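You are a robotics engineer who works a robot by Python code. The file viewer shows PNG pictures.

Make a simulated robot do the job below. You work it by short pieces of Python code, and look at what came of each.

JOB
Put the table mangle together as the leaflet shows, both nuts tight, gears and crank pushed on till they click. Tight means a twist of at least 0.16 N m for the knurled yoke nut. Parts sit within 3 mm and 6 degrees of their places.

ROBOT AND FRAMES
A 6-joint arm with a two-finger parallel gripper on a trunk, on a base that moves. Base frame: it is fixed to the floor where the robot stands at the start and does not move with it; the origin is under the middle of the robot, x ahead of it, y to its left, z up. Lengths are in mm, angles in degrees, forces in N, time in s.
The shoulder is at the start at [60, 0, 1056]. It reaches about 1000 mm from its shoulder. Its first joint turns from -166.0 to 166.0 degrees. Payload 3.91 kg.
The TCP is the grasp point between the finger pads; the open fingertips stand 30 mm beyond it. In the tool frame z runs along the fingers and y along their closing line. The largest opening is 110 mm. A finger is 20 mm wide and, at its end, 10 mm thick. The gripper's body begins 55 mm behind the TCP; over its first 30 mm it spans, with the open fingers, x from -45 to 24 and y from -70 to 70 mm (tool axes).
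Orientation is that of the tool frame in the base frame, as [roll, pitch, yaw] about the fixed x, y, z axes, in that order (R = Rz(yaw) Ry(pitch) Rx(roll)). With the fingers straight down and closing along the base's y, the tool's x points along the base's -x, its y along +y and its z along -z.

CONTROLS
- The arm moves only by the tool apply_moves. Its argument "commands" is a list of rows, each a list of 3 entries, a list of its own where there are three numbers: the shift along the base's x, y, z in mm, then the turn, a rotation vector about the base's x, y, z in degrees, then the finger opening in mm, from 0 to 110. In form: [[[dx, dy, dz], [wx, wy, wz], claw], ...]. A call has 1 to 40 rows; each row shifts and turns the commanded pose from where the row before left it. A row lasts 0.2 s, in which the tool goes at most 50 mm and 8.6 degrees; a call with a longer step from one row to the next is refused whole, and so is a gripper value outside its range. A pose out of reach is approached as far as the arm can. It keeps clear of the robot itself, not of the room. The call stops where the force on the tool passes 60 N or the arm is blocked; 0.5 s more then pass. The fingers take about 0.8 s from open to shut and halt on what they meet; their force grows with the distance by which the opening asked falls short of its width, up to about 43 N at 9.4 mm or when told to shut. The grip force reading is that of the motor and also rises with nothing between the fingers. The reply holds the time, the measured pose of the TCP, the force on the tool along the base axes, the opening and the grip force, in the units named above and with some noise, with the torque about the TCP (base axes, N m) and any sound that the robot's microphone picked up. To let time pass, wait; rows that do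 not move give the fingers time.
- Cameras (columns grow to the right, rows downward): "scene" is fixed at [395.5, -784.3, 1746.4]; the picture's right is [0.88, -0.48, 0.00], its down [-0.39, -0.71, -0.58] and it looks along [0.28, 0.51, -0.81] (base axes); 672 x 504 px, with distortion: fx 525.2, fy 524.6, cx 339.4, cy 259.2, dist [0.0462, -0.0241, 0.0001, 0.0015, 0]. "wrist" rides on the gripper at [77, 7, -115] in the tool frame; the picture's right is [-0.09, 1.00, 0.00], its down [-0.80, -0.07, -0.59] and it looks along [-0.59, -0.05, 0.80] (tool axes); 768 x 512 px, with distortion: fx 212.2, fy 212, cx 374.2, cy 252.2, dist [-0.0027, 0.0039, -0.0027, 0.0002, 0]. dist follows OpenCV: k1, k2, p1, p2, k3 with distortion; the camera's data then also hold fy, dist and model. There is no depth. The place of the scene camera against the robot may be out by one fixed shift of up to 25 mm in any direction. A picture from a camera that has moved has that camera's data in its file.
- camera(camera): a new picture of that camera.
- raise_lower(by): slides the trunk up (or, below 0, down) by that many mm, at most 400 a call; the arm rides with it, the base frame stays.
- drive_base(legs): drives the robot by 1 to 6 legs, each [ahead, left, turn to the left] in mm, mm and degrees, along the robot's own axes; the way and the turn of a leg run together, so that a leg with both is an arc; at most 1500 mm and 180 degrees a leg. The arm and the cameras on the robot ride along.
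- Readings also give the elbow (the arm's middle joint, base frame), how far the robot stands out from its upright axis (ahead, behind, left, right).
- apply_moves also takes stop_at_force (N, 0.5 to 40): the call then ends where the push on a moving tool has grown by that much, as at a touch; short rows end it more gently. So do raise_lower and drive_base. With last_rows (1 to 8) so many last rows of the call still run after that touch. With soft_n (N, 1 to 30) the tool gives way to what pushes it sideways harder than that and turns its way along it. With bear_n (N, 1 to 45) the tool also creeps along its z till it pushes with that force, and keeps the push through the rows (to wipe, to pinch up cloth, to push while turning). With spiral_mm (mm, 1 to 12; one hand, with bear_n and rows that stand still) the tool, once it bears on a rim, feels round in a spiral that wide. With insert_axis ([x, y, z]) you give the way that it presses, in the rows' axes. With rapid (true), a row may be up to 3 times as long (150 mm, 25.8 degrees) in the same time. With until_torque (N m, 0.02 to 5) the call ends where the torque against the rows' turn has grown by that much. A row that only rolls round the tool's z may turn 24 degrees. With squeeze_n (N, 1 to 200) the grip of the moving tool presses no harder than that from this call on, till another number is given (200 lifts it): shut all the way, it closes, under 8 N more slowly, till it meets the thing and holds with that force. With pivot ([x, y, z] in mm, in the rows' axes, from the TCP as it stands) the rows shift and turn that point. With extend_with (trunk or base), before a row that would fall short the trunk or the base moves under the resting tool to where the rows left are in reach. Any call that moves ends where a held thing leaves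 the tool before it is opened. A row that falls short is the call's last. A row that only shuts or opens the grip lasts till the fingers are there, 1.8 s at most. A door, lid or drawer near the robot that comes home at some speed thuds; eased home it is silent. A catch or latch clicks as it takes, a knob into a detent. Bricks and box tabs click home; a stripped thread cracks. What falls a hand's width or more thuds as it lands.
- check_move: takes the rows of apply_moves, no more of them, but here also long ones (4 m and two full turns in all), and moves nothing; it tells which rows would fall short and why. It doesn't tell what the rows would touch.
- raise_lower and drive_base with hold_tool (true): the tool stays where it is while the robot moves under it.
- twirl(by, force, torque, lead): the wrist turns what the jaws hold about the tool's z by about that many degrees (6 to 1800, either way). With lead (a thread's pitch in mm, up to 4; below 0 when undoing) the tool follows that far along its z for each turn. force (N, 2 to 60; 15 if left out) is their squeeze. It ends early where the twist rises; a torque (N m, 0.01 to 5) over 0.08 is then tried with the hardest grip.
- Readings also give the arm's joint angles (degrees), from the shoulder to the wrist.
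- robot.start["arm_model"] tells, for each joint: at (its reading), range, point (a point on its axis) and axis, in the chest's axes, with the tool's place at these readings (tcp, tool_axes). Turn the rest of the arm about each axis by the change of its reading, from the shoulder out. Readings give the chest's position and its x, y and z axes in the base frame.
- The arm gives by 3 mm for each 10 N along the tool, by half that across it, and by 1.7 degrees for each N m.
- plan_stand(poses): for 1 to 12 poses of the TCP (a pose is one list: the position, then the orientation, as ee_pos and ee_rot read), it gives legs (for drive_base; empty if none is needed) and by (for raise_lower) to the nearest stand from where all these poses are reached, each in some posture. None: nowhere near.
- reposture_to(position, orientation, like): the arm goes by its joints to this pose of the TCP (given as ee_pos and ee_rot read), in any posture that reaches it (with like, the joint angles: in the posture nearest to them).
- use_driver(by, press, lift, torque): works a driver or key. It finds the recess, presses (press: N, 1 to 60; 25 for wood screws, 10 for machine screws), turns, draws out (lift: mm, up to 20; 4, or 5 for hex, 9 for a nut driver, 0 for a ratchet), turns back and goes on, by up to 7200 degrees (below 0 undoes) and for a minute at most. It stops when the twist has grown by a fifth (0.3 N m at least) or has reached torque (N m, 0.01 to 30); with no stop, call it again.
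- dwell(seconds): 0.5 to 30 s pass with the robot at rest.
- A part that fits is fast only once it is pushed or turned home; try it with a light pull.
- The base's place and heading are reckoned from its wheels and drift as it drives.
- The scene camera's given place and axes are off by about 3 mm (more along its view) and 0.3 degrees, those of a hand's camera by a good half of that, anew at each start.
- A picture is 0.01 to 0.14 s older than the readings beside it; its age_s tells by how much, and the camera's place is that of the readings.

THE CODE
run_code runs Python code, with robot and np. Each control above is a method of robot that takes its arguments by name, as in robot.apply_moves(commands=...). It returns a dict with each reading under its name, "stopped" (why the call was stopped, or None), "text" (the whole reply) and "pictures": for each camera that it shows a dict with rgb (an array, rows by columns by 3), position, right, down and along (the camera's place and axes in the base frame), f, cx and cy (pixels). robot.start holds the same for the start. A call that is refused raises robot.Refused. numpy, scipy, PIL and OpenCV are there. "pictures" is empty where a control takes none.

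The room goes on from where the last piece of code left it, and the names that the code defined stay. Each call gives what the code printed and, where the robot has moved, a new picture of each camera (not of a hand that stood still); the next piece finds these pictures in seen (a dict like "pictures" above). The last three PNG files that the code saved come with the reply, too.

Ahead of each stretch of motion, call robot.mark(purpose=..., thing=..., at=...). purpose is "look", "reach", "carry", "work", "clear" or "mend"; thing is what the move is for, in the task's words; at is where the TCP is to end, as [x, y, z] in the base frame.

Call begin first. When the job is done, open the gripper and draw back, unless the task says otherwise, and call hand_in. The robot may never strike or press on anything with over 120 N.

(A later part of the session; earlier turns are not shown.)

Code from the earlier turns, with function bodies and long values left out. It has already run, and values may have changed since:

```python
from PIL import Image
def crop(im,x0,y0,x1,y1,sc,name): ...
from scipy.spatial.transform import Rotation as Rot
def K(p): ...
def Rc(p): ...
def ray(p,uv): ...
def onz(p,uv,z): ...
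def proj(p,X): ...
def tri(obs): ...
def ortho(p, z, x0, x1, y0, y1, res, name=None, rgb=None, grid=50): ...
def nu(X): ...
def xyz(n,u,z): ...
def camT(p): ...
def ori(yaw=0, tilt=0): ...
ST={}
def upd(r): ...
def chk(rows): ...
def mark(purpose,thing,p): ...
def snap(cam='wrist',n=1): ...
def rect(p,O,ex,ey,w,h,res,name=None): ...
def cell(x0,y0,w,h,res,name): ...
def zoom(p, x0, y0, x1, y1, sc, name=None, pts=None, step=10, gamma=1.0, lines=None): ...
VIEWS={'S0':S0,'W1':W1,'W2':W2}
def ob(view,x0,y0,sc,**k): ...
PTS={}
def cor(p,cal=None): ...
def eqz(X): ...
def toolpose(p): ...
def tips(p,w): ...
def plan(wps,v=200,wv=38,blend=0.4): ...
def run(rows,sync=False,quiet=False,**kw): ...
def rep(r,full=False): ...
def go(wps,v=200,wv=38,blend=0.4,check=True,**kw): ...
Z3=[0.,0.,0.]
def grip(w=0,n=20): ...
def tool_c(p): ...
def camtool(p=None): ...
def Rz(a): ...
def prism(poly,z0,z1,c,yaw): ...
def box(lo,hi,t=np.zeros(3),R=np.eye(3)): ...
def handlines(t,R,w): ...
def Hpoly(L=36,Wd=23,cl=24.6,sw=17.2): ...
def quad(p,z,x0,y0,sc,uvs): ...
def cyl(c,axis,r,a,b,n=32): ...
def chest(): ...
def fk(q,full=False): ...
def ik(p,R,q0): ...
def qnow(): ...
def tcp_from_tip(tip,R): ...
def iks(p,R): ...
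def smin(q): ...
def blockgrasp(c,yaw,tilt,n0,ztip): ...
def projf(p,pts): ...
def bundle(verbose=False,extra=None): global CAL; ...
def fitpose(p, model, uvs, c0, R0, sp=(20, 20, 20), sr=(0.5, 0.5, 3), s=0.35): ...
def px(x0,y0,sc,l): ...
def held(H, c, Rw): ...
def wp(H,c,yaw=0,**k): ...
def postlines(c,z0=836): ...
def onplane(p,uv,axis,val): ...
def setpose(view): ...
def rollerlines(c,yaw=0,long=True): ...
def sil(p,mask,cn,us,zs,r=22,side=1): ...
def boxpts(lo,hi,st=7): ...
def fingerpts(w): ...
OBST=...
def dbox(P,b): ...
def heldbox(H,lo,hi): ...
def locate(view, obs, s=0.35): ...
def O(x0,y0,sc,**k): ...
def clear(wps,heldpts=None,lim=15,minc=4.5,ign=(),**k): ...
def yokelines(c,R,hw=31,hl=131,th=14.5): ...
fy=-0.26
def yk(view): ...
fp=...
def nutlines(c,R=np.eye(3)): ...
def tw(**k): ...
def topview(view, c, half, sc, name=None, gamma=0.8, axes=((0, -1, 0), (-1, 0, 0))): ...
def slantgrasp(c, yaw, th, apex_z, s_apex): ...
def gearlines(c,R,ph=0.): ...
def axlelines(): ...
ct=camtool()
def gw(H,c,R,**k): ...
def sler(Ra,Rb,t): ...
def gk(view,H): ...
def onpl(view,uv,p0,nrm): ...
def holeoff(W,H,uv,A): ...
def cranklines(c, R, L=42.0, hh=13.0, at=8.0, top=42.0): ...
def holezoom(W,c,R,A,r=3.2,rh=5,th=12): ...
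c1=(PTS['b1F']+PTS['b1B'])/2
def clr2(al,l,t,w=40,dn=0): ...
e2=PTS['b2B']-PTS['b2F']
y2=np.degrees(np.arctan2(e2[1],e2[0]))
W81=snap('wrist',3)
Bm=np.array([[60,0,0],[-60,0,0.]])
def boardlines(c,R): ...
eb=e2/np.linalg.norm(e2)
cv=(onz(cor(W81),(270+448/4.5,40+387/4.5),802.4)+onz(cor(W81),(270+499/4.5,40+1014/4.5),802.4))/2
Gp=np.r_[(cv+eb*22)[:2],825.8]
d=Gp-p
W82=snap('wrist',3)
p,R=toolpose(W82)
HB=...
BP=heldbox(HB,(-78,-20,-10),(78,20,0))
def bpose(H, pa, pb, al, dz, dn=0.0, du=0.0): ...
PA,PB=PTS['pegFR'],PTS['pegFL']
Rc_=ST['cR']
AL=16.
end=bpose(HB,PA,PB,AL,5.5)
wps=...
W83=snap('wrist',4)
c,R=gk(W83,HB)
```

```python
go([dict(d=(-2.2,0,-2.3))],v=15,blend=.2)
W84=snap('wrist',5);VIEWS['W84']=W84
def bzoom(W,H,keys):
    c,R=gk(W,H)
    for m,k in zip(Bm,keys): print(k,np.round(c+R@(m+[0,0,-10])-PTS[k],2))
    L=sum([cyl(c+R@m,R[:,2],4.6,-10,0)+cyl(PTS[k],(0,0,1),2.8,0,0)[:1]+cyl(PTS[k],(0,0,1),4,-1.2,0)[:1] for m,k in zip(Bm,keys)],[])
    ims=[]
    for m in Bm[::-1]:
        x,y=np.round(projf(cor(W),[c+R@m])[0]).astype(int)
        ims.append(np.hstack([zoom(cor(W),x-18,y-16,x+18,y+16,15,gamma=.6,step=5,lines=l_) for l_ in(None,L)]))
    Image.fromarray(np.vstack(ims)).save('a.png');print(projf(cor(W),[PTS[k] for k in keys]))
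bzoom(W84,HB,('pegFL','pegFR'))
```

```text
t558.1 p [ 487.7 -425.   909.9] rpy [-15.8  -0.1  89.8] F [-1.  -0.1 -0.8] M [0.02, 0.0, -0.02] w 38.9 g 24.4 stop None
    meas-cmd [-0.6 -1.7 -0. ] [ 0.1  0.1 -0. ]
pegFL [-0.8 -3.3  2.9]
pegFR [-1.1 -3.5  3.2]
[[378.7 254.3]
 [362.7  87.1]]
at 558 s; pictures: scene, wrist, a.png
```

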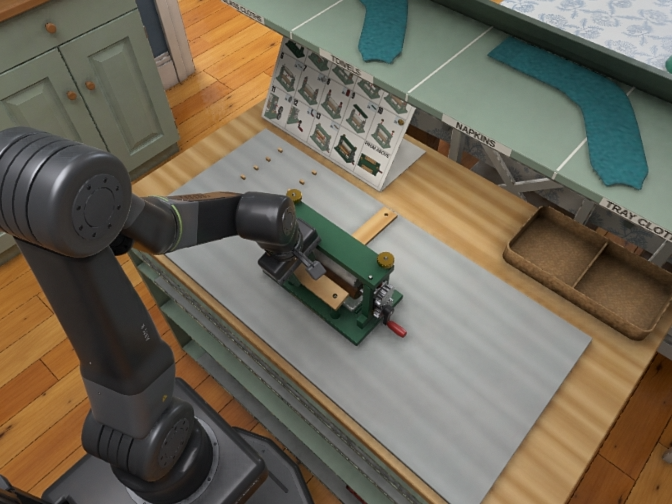

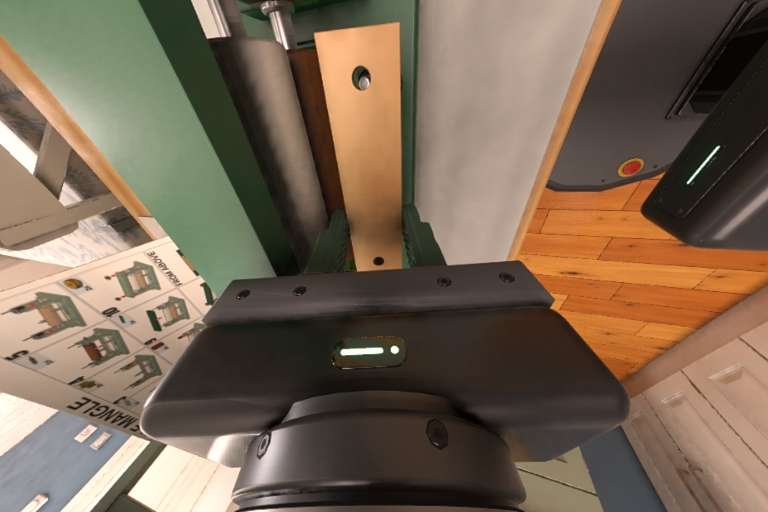

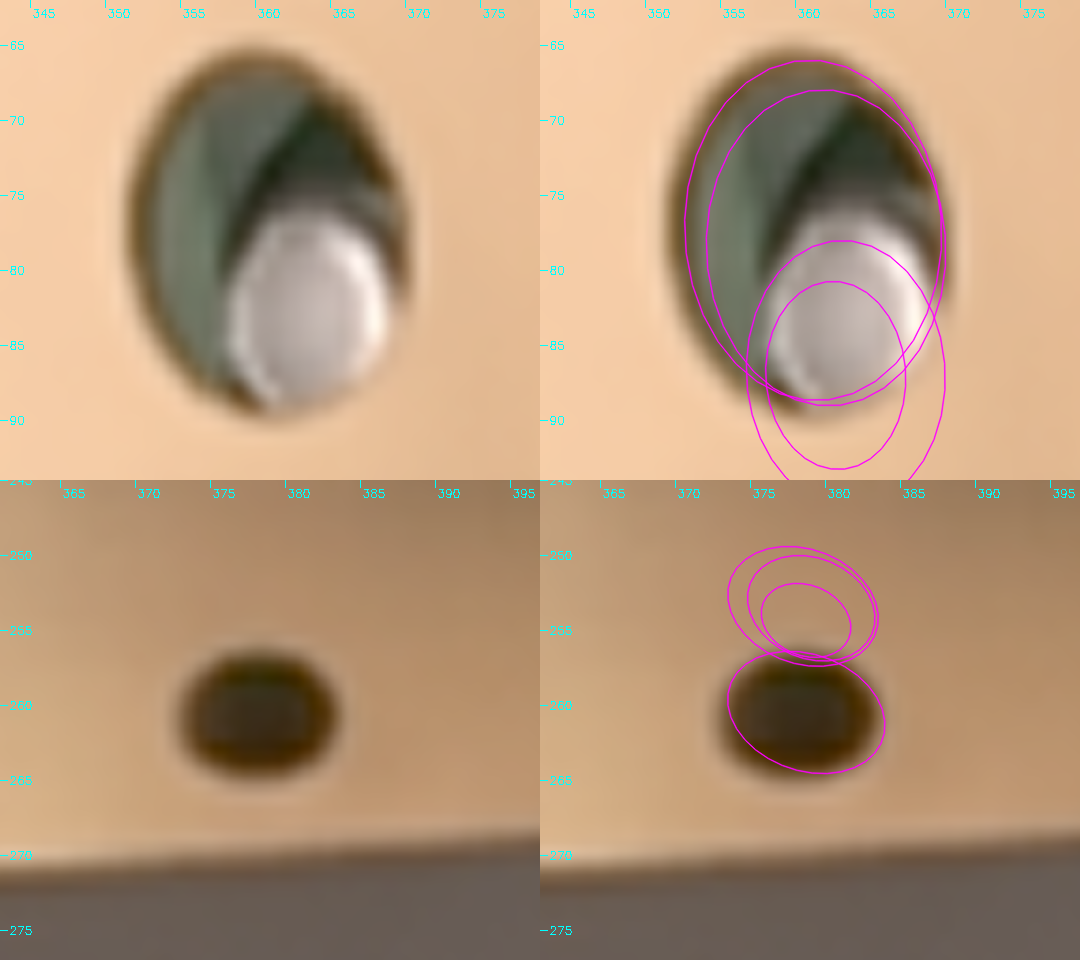

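```python
go([dict(d=(0.4,1.1,-1),v=6),dict(d=(0,0,-8.5),v=8)],blend=.2,stop_at_force=6)
W85=snap('wrist',5);VIEWS['W85']=W85
bzoom(W85,HB,('pegFL','pegFR'))
S15=snap('scene',6);c,R=gk(W85,HB);zoom(cor(S15),270,240,370,330,11,'b.png',gamma=.7,lines=boardlines(c,R))
```

```text
t559.6 p [ 489.6 -422.9  906.6] rpy [-15.8  -0.1  89.7] F [-0.3 -0.1 -0.4] M [0.06, -0.01, 0.0] w 38.9 g 24.6 stop stopped in row 5: the force on the tool changed by as much as was asked; the commanded pose now lies on the row's line, as far along as the tool got
    stopped in row 5: the force on the tool changed by as much as was asked; the commanded pose now lies on the row's line, as far along as the tool got
    meas-cmd [ 1.1 -0.1  6.2] [ 0.   0.1 -0.1]
pegFL [ 1.6 -0.7  1.5]
pegFR [ 1.3 -0.9  1.8]
[[380.7 253.2]
 [365.4  80.7]]
at 560 s; pictures: scene, wrist, a.png, b.png
```

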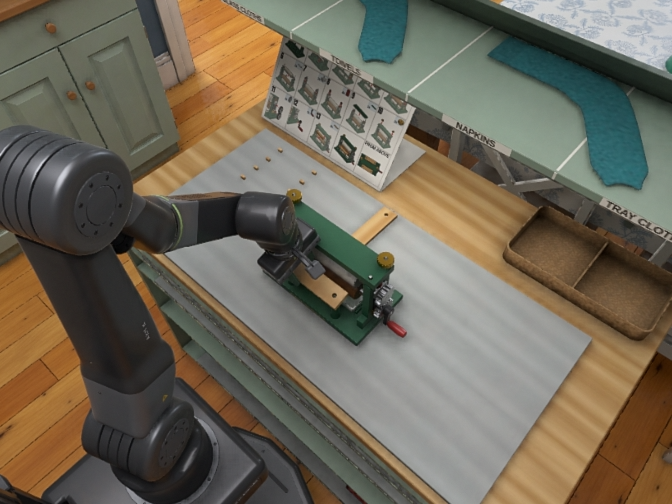

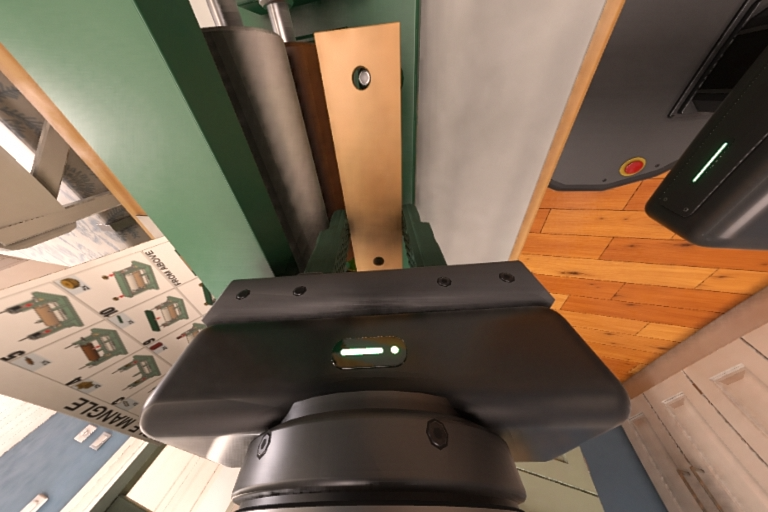

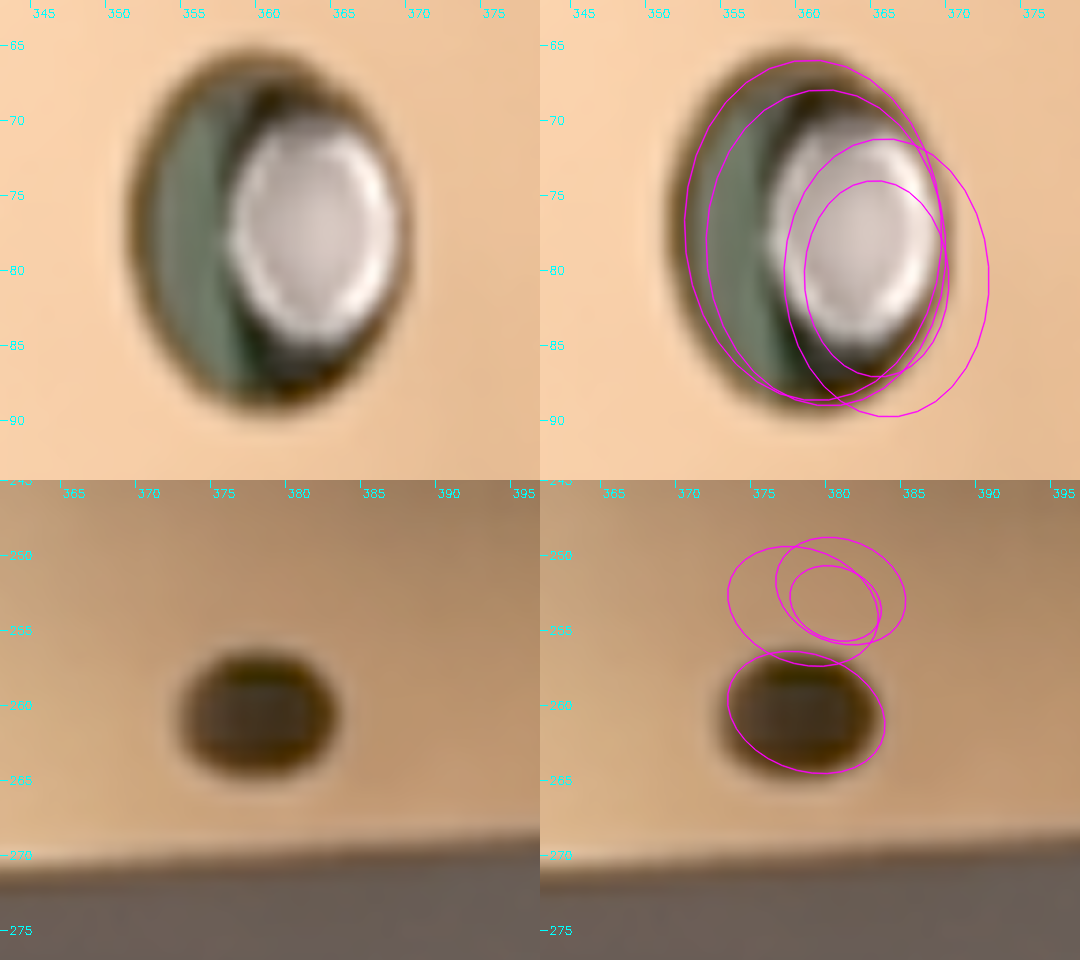

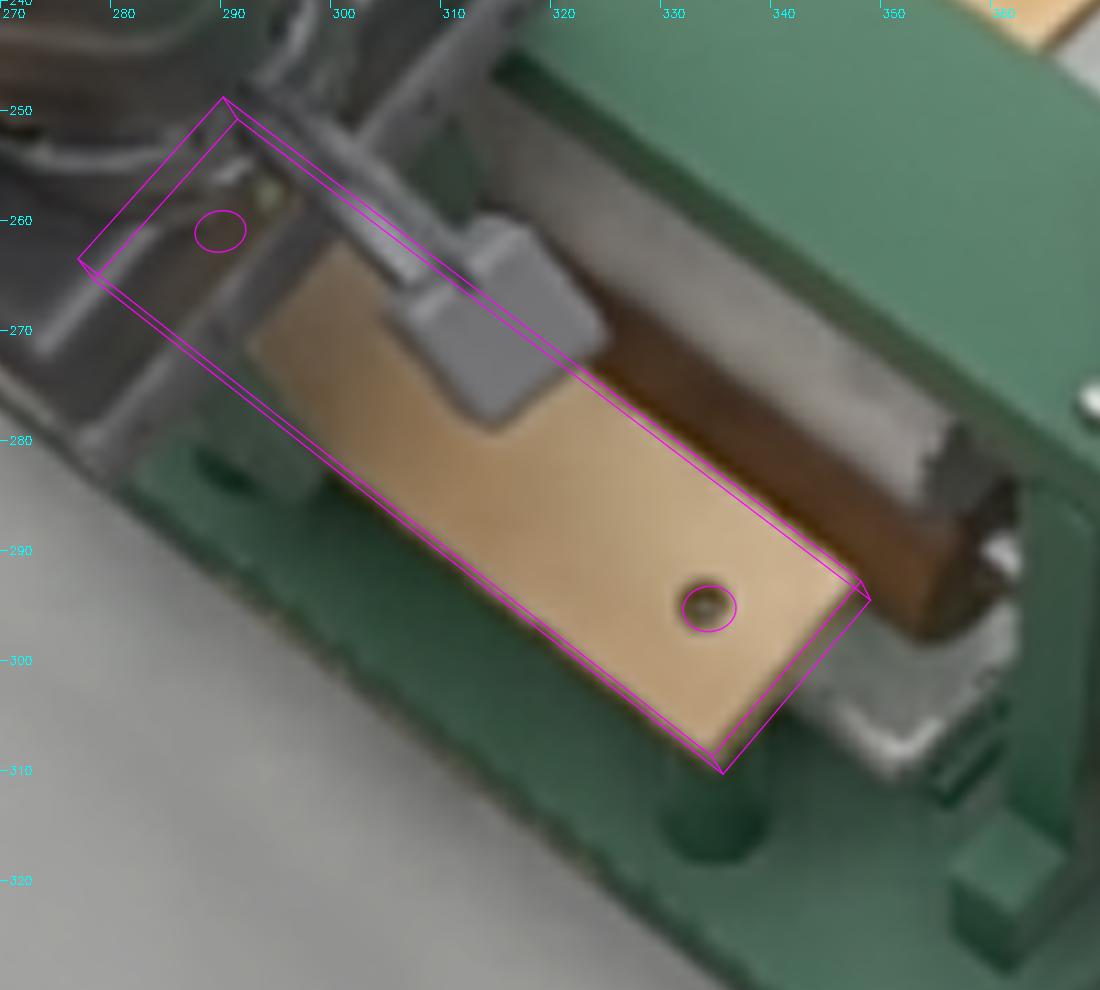

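```python
go([dict(d=(-0.8,0,0),v=4),dict(d=(0,0,-8),v=7)],blend=.2,stop_at_force=6)
W86=snap('wrist',5);VIEWS['W86']=W86
bzoom(W86,HB,('pegFL','pegFR'))
```

```text
t561.4 p [ 488.5 -423.4  899.2] rpy [-15.9   0.2  90. ] F [ 2.3 -3.   3.1] M [-0.12, -0.03, -0.03] w 38.9 g 25.0 stop None
    meas-cmd [-0.3 -0.5  0.6] [-0.3 -0.1  0.3]
pegFL [ 0.3 -0.4 -6.7]
pegFR [ 0.5 -0.6 -6.1]
[[376.9 258.4]
 [359.4  79.9]]
at 561 s; pictures: scene, wrist, a.png
```

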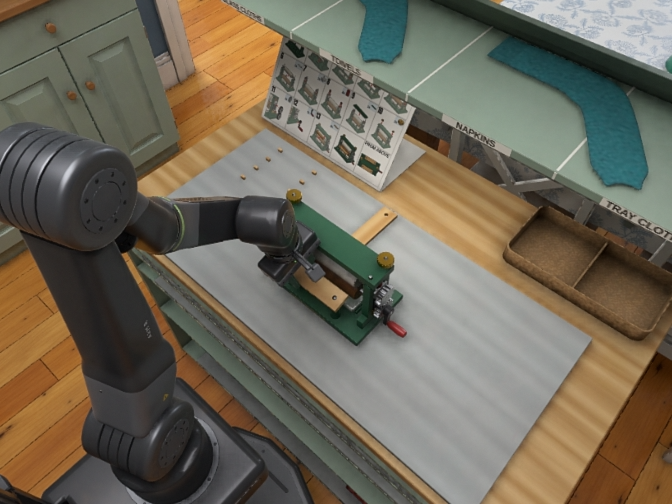

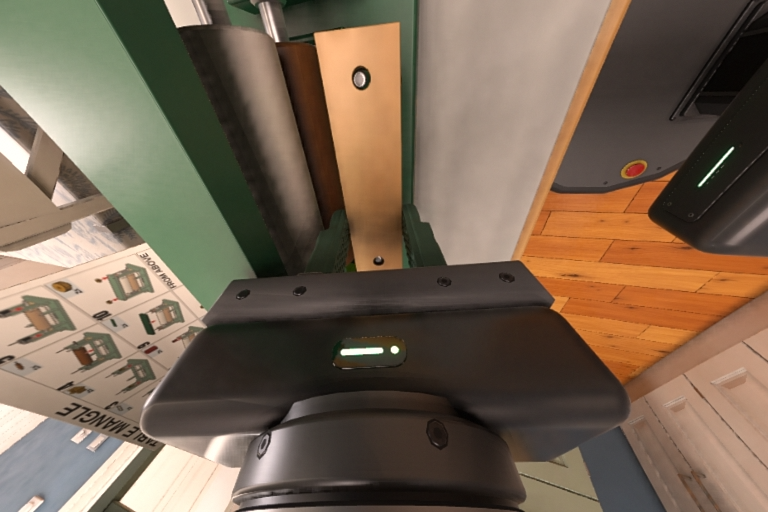

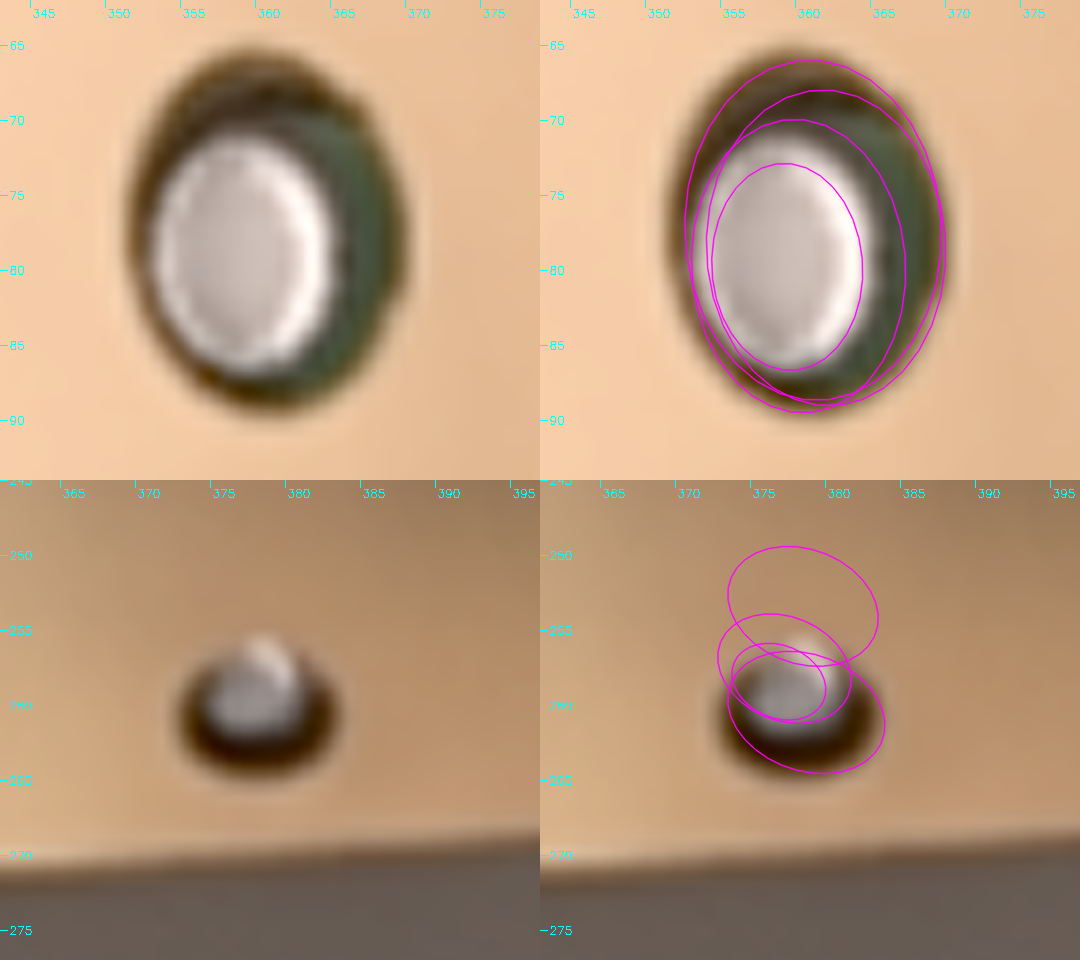

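```python
mark('clear','board',ST['p']+[-40,0,30])
run([[Z3,Z3,46.]]+[[Z3,Z3,46.]])
W87=snap('wrist',5);VIEWS['W87']=W87
cF=(PA+PB)/2+[0,0,-2];RF=Rz(90+fy)
zoom(cor(W87),220,10,500,280,4.2,'a.png',lines=boardlines(cF,RF),pts=fp,gamma=.8)
S16=snap('scene',6);zoom(cor(S16),270,240,370,330,11,'b.png',gamma=.7,lines=boardlines(cF,RF))
```

```text
t562.4 p [ 486.9 -422.7  897.9] rpy [-16.2   0.1  89.9] F [-0.1  0.5 -0.9] M [-0.01, 0.0, 0.01] w 46.1 g 0.1 stop None
    mean force: [0.38, -0.36, 0.92]
    meas-cmd [-1.9  0.2 -0.7] [-0.2 -0.4  0.2]
at 562 s; pictures: scene, wrist, a.png, b.png
```

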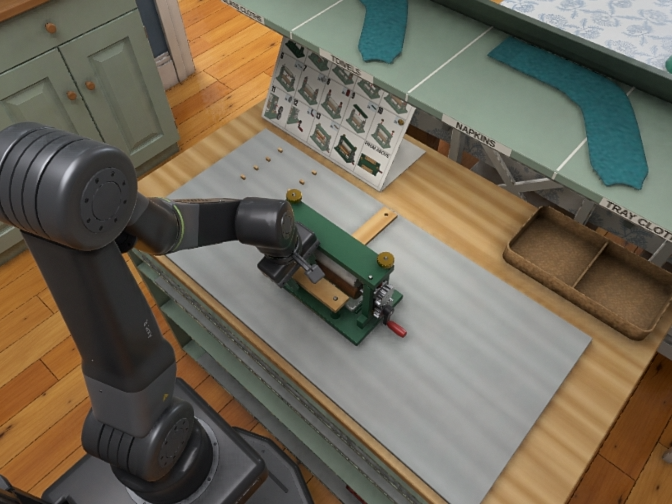

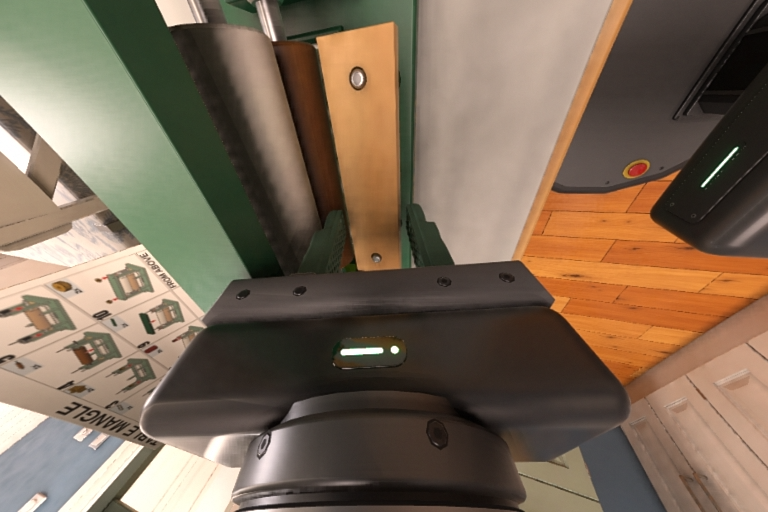

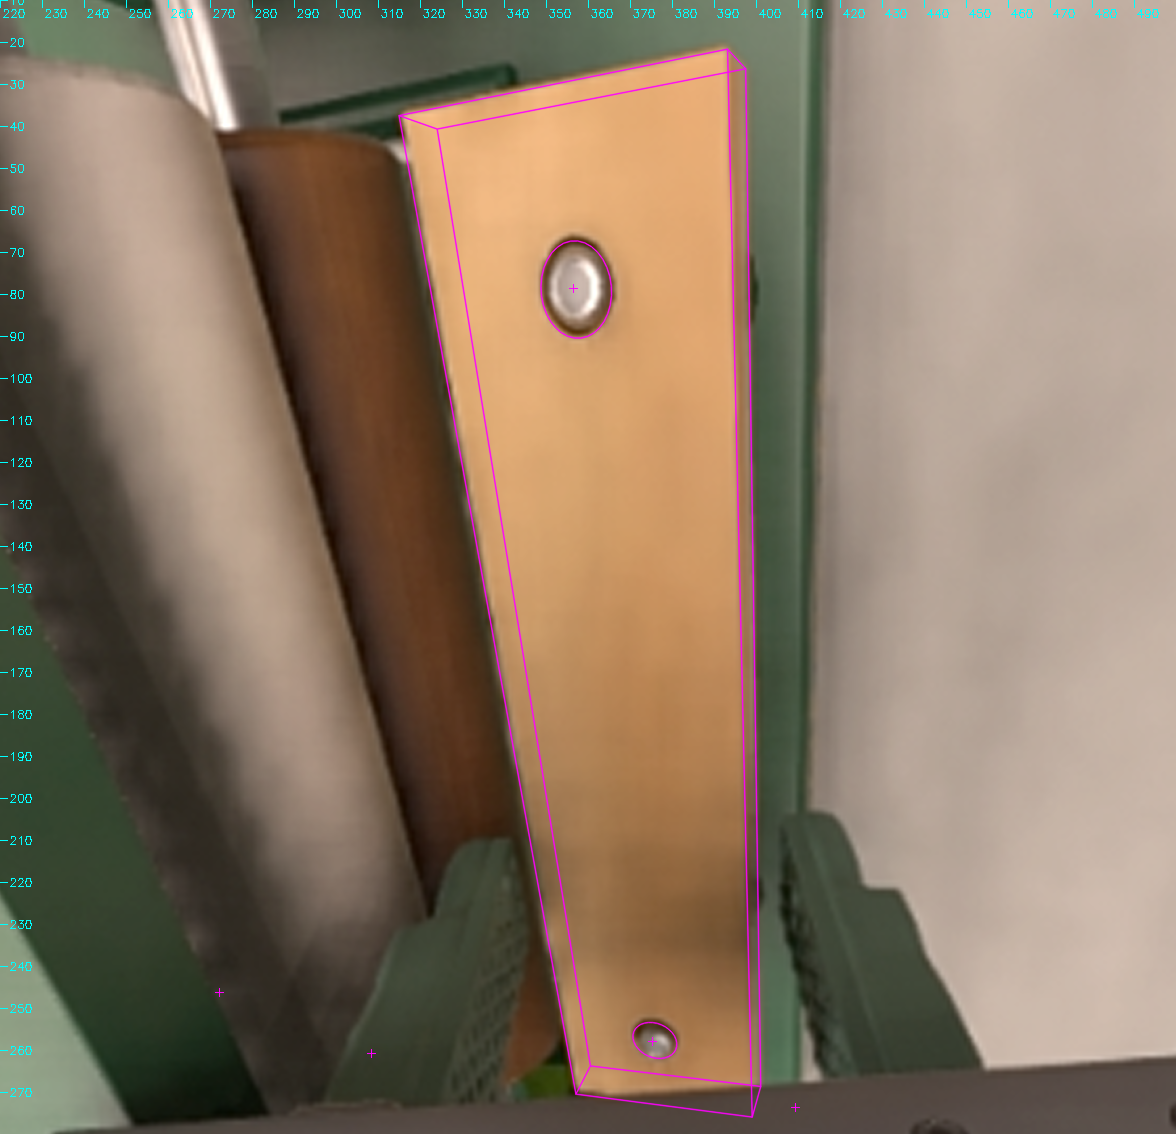

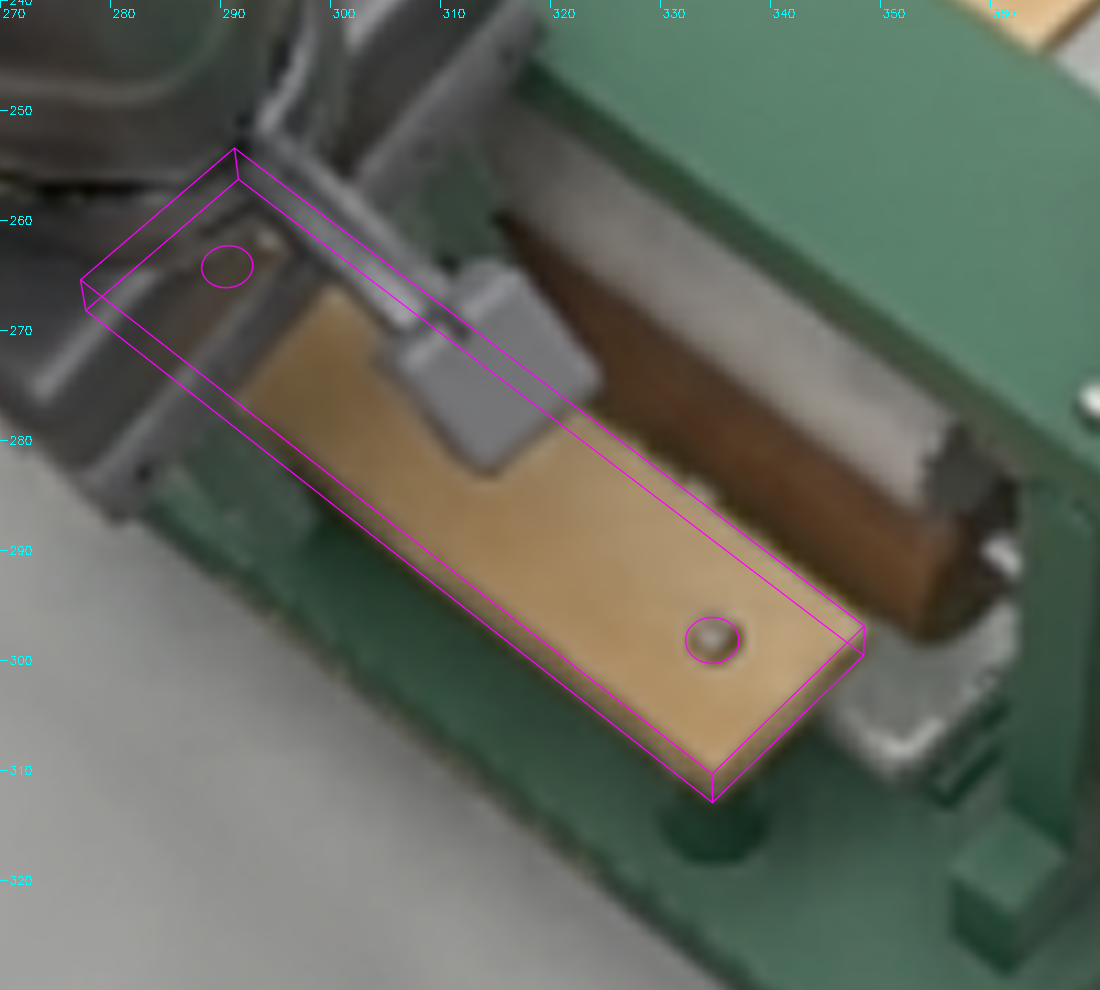

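```python
def fingerpts(w):
    a=np.vstack([boxpts((-10,w/2,4),(10,w/2+10.3,30),5),boxpts((-10,w/2,-55),(10,w/2+16,4),6)]);return np.vstack([a,a*[1,-1,1]])
OBST['boardF']=np.array([[478,-524,863],[518,-368,873]])
e1=PTS['b1B']-PTS['b1F'];y1=np.degrees(np.arctan2(e1[1],e1[0]));eb=e1/np.linalg.norm(e1);print(y1)
Gp=np.r_[(c1+eb*22)[:2],825.8];Gr=ori(y1)
Rc_=ST['cR']
wps=[dict(d=(-12,0,24),v=100),dict(p=(478,-425,1022),R=Rot.from_euler('y',-8,degrees=True)*ori(75),v=200),dict(p=(630,-420,1022),R=ori(35),w=56,v=200),dict(p=(678,-416,915),R=ori(8),v=200),dict(p=(700,-415,868),R=Gr,v=160,w=60),dict(p=Gp+[0,0,22],v=120)]
try: clear(wps+[dict(p=Gp)],lim=40,ign=('fing-table','fing-boardF','fing-rollers'),wv=41)
except Exception as ex: print(ex)
print('--- carry')
import copy
sv=dict(ST)
qn=ik(Gp,Gr,qnow());_q=qnow
PA,PB=PTS['pegBR'],PTS['pegBL']
try:
    qnow=lambda:qn
    ST['cp']=Gp.copy();ST['cR']=Gr;ST['cw']=0.;ST['w']=39.
    for a_,b_ in((PA,PB),(PB,PA)):
        yw=90 if a_ is PA else -90
        end=bpose(HB,a_,b_,-16,5.5)
        w2=[dict(d=(0,0,25),v=110),dict(p=(712,end['p'][1],868),R=ori(yw*.6),v=150),dict(p=(664,end['p'][1],903),R=Rot.from_euler('y',8,degrees=True)*ori(yw),v=150),dict(**bpose(HB,a_,b_,-16,9,14),v=120),dict(**end,v=50)]
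        try: clear(w2,BP,lim=30,minc=3.5,ign=('fing-table','held-peg','fing-rollers','held-rollers'),wv=41)
        except Exception as ex: print(ex)
finally:
    qnow=_q;ST.update(sv)
```

```text
-1.0099339766195043
19 rows; {'body-yoke': (5.3, 0), 'cam-yoke': (37.9, 14), 'fing-table': (2.8, 18), 'fing-pegFL': (21.8, 0), 'fing-rollers': (1.8, 0), 'fing-axles': (25.7, 0), 'fing-rollers2': (7.3, 0), 'fing-rollers3': (15.3, 0), 'fing-yoke': (5.9, 3), 'fing-nutL': (39.3, 9), 'fing-axleU': (18.9, 0), 'fing-boardF': (4.3, 0), 'wrist-shelf': (29.2, 13), 'fore-shelf': (39.3, 13)}
q min [-20.  11.   0.  58. -10.  31. -62.] max [-11.  57.   0. 115.  -0.  76.  12.] smin 0.25
--- carry
18 rows; {'body-yoke': (15.6, 17), 'fing-table': (4.6, 0), 'fing-pegBL': (20.1, 14), 'fing-rollers': (4.3, 17), 'fing-rollers2': (9.8, 17), 'fing-rollers3': (17.8, 17), 'fing-yoke': (6.6, 17), 'fing-axleU': (21.0, 17), 'held-table': (1.9, 0), 'held-base': (11.8, 2), 'held-postBR': (29.6, 17), 'held-postBL': (28.9, 17), 'held-pegBR': (3.9, 17), 'held-pegBL': (3.9, 17), 'held-rollers': (12.5, 17), 'held-rollers2': (18.0, 17), 'held-rollers3': (26.0, 17), 'wrist-shelf': (24.2, 13), 'fore-shelf': (29.9, 12)}
q min [-11.  44.   0.  58.  -0.  65. -80.] max [-11.  57.   0.  70.   3.  83.  12.] smin 0.43
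18 rows; {'body-yoke': (15.7, 17), 'fing-table': (4.6, 0), 'fing-pegBR': (20.9, 14), 'fing-rollers': (3.5, 17), 'fing-rollers2': (9.0, 17), 'fing-rollers3': (17.0, 17), 'fing-yoke': (5.8, 17), 'fing-axleU': (20.2, 17), 'held-table': (1.9, 0), 'held-base': (11.3, 2), 'held-postBR': (29.6, 17), 'held-postBL': (28.9, 17), 'held-pegBR': (3.9, 17), 'held-pegBL': (3.9, 17), 'held-rollers': (12.5, 17), 'held-rollers2': (18.0, 17), 'held-rollers3': (26.0, 17), 'wrist-shelf': (24.8, 13), 'fore-shelf': (26.9, 13)}
q min [-11.  43.   0.  58.  -0.  65.  12.] max [-7. 57.  0. 71.  2. 83. 96.] smin 0.43
at 562 s; pictures: none, as the robot has not moved
```

```python
wps=[dict(d=(-16,0,22),v=100),dict(p=(464,-425,1026),R=Rot.from_euler('y',-8,degrees=True)*ori(75),v=200),dict(p=(630,-420,1024),R=ori(35),w=56,v=200),dict(p=(678,-416,915),R=ori(8),v=200),dict(p=(700,-415,868),R=Gr,v=160,w=60),dict(p=Gp+[0,0,22],v=120)]
clear(wps+[dict(p=Gp)],lim=30,ign=('fing-table','fing-boardF','fing-rollers'),wv=41)
mark('reach','board',Gp)
go(wps,wv=41)
W88=snap('wrist',3);VIEWS['W88']=W88
zoom(cor(W88),270,20,480,280,4.2,'a.png',lines=boardlines(c1,Rz(y1)),gamma=.9)
S17=snap('scene',6);zoom(cor(S17),255,230,415,350,7,'b.png',gamma=.7,lines=boardlines(cF,RF))
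```

```text
19 rows; {'body-yoke': (5.2, 0), 'fing-table': (2.8, 18), 'fing-pegFL': (21.4, 0), 'fing-rollers': (2.0, 0), 'fing-axles': (25.8, 0), 'fing-rollers2': (7.5, 0), 'fing-rollers3': (15.5, 0), 'fing-yoke': (8.2, 0), 'fing-axleU': (19.2, 0), 'fing-boardF': (4.1, 0), 'wrist-shelf': (29.0, 13)}
q min [-20.   9.   0.  58. -11.  31. -62.] max [-11.  57.   0. 115.  -0.  77.  12.] smin 0.25
t566.6 p [ 740.4 -415.1  847.7] rpy [-0.3  0.3 -1.2] F [ 0.2  0.2 -0.2] M [-0.02, 0.02, 0.03] w 59.9 g 0.1 stop None
    meas-cmd [ 0.4 -0.8 -0.1] [-0.3  0.3 -0.2]
at 567 s; pictures: scene, wrist, a.png, b.png
```

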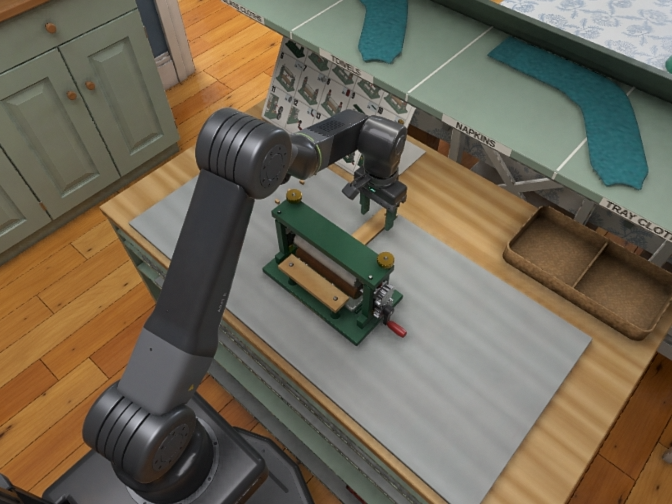

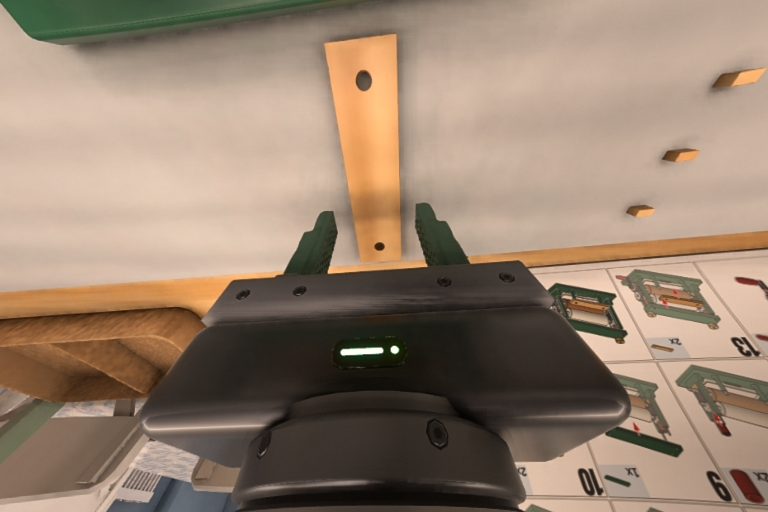

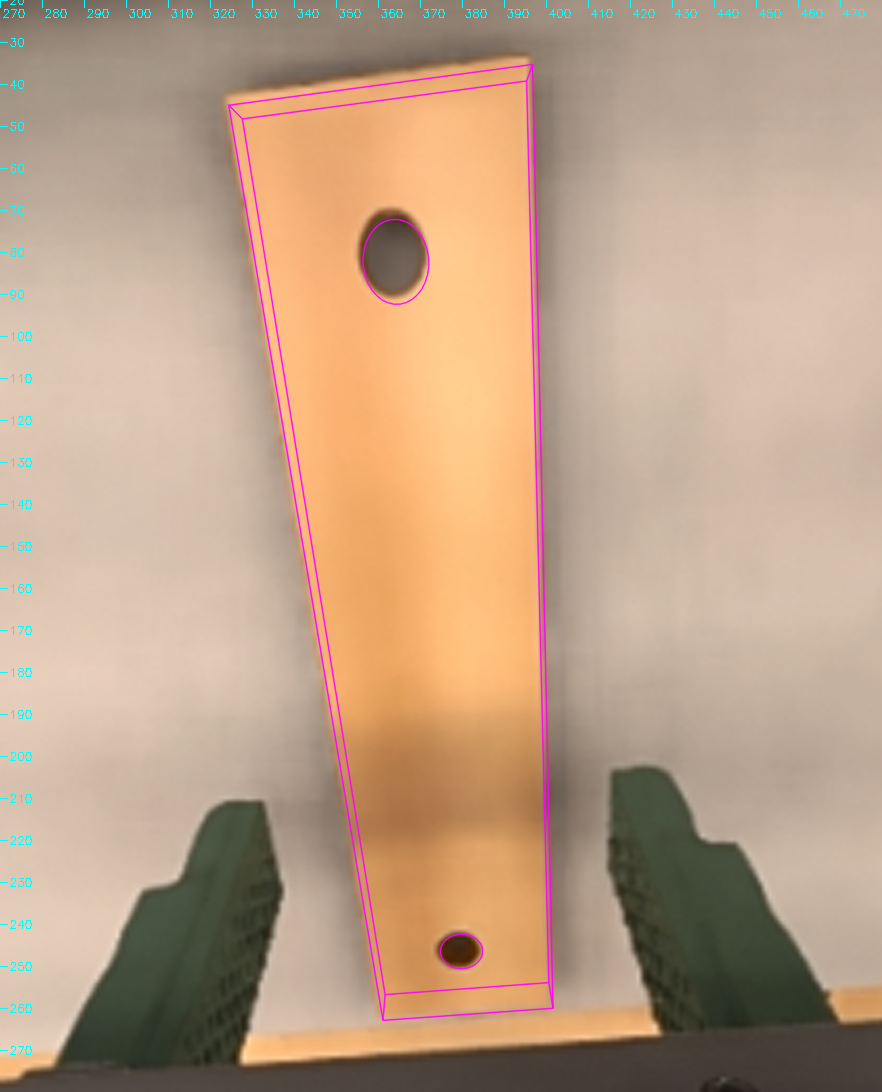

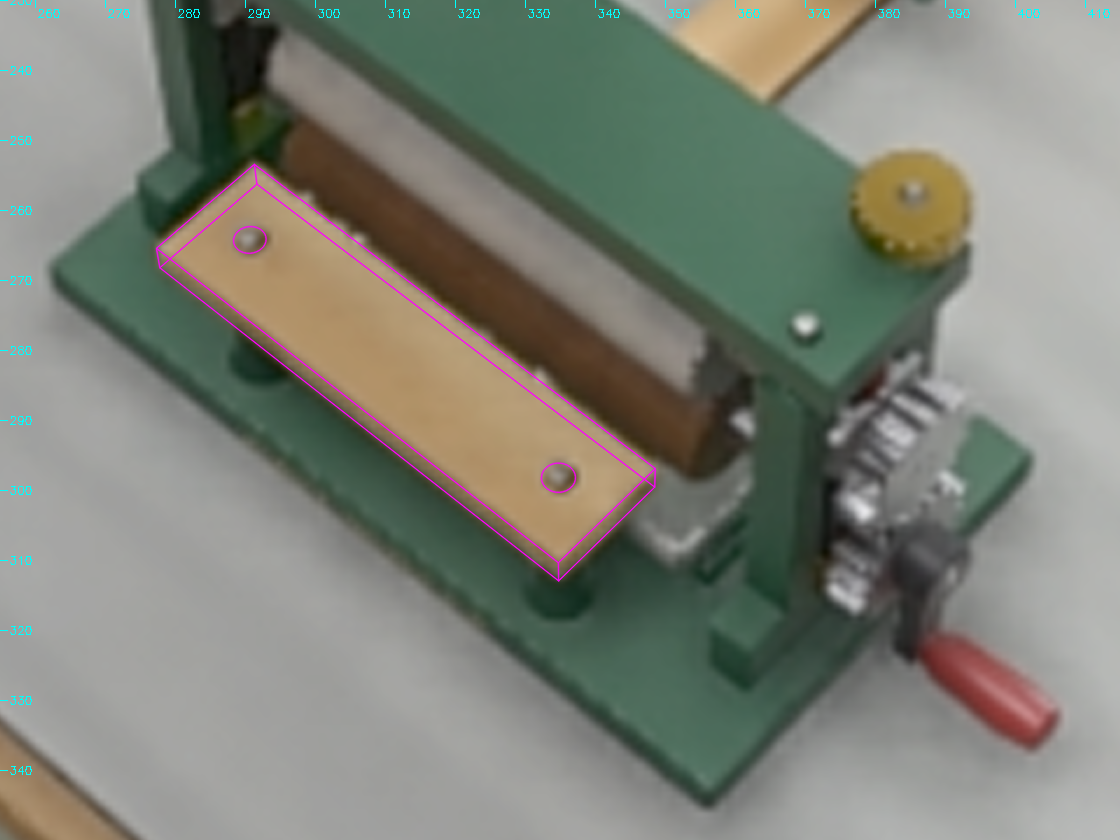

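```python
cv=(onz(cor(W88),(270+393/4.2,20+253/4.2),802.4)+onz(cor(W88),(270+459/4.2,20+949/4.2),802.4))/2;print(cv)
Gp=np.r_[(cv+eb*22.5)[:2],826.0]
p,R=toolpose(W88);d=Gp-p;print(d)
go([dict(d=d*[.6,.6,1],w=54)],v=50,blend=.2)
grip(0,25)
W89=snap('wrist',3);VIEWS['W89']=W89
p,R=toolpose(W89);print(p,R.T@(cv-p))
zoom(cor(W89),270,40,480,280,4.5,'a.png',lines=boardlines(cv,Rz(y1)),gamma=.9)
```

```text
[ 717.2 -414.2  802.4]
[ -0.3   0.9 -21.5]
t568.6 p [ 738.3 -415.3  826.7] rpy [ 0.1  0.2 -1.1] F [ 0.5 -0.1  0. ] M [-0.02, -0.02, 0.01] w 54.1 g 0.1 stop None
    meas-cmd [-1.7 -1.3  0.4] [ 0.2  0.1 -0. ]
t569.9 p [ 738.2 -414.7  827.5] rpy [-0.5  0.1 -1.2] F [1.1 0.4 0.8] M [-0.02, -0.0, 0.0] w 39.2 g 24.9 stop None
    mean force: [-0.04, -0.03, -0.14]
    meas-cmd [-1.2 -0.3  1.1] [-0.5 -0.  -0.1]
[ 738.3 -414.9  826.9] [21.   0.5 24.5]
at 570 s; pictures: scene, wrist, a.png
```

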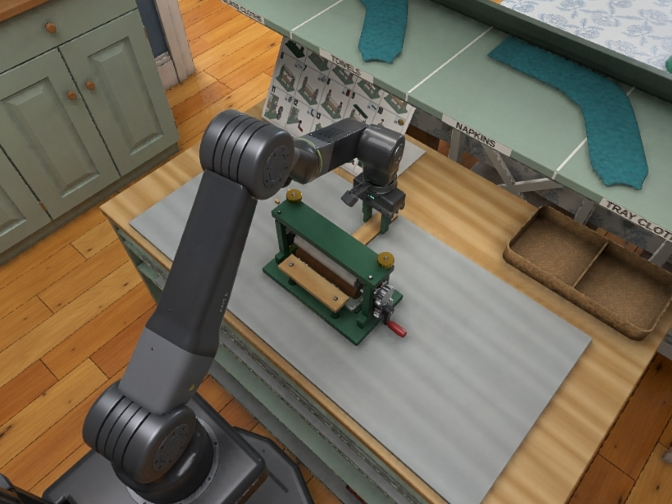

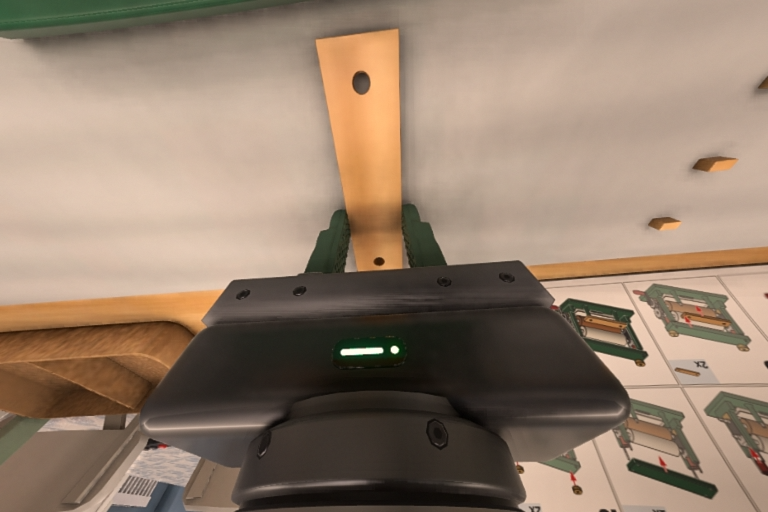

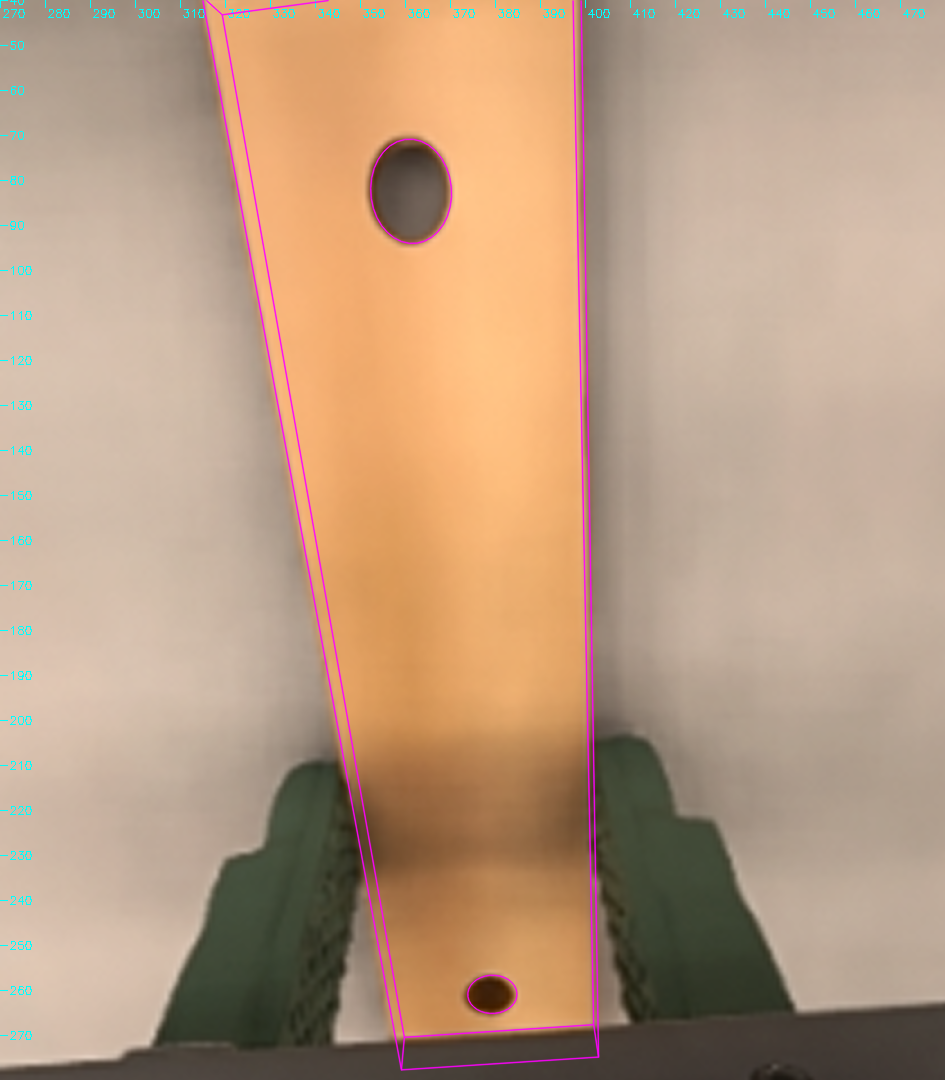

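```python
HB=fitpose(ct,Bm,px(270,40,4.5,[(490,995),(410.5,191)]),np.array([21.0,0.3,24.5]),ori(0).inv().as_matrix(),sp=(2,1,.7),sr=(.2,.2,.5))
print(HB[0]);BP=heldbox(HB,(-78,-20,-10),(78,20,0))
PA,PB=PTS['pegBR'],PTS['pegBL']
end=bpose(HB,PA,PB,-16,5.5,0.6)
w2=[dict(d=(0,0,28),v=110),dict(p=(714,end['p'][1],870),R=ori(54),v=150),dict(p=(664,end['p'][1],905),R=Rot.from_euler('y',8,degrees=True)*ori(90),v=150),dict(**bpose(HB,PA,PB,-16,9,14),v=120),dict(**end,v=45)]
clear(w2,BP,lim=30,minc=3.5,ign=('fing-table','held-peg','fing-rollers','held-rollers'),wv=41)
mark('carry','board',bpose(HB,PA,PB,-16,-6)['p'])
go(w2,wv=41)
W90=snap('wrist',5);VIEWS['W90']=W90
bzoom(W90,HB,('pegBL','pegBR'))
c,R=gk(W90,HB);zoom(cor(W90),220,10,520,280,4,'b.png',lines=boardlines(c,R)+[np.array([PTS['baseBR'],PTS['baseBL']])],pts=fp,gamma=.8)
```

```text
fit d [0.08, 0.03, -0.29, -0.0, -0.02, -0.0] res px [0.1 0. ]
[21.1  0.3 24.2]
18 rows; {'body-yoke': (17.3, 17), 'fing-table': (5.5, 0), 'fing-pegBL': (22.6, 14), 'fing-rollers': (5.2, 17), 'fing-rollers2': (10.7, 17), 'fing-rollers3': (18.7, 17), 'fing-yoke': (6.6, 17), 'fing-axleU': (21.7, 17), 'held-table': (1.3, 0), 'held-base': (13.4, 1), 'held-postBR': (29.7, 17), 'held-postBL': (29.0, 17), 'held-pegBR': (4.1, 17), 'held-pegBL': (4.0, 17), 'held-rollers': (13.1, 17), 'held-rollers2': (18.6, 17), 'held-rollers3': (26.6, 17), 'wrist-shelf': (23.0, 13), 'fore-shelf': (28.4, 12)}
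q min [-11.  43.   0.  58.  -0.  65. -80.] max [-11.  57.   0.  70.   3.  83.  12.] smin 0.43
t573.8 p [ 617.4 -423.2  913.2] rpy [16.2  0.  89.9] F [-0.8  0.7 -0.5] M [-0.02, -0.02, 0.01] w 39.2 g 24.6 stop None
    meas-cmd [ 1.7  2.4 -0.1] [ 0.1  0.2 -0. ]
pegBL [2.6 1.  5.2]
pegBR [2.6 0.4 5.3]
[[379.6 249.4]
 [364.1  82.6]]
at 574 s; pictures: scene, wrist, a.png, b.png
```

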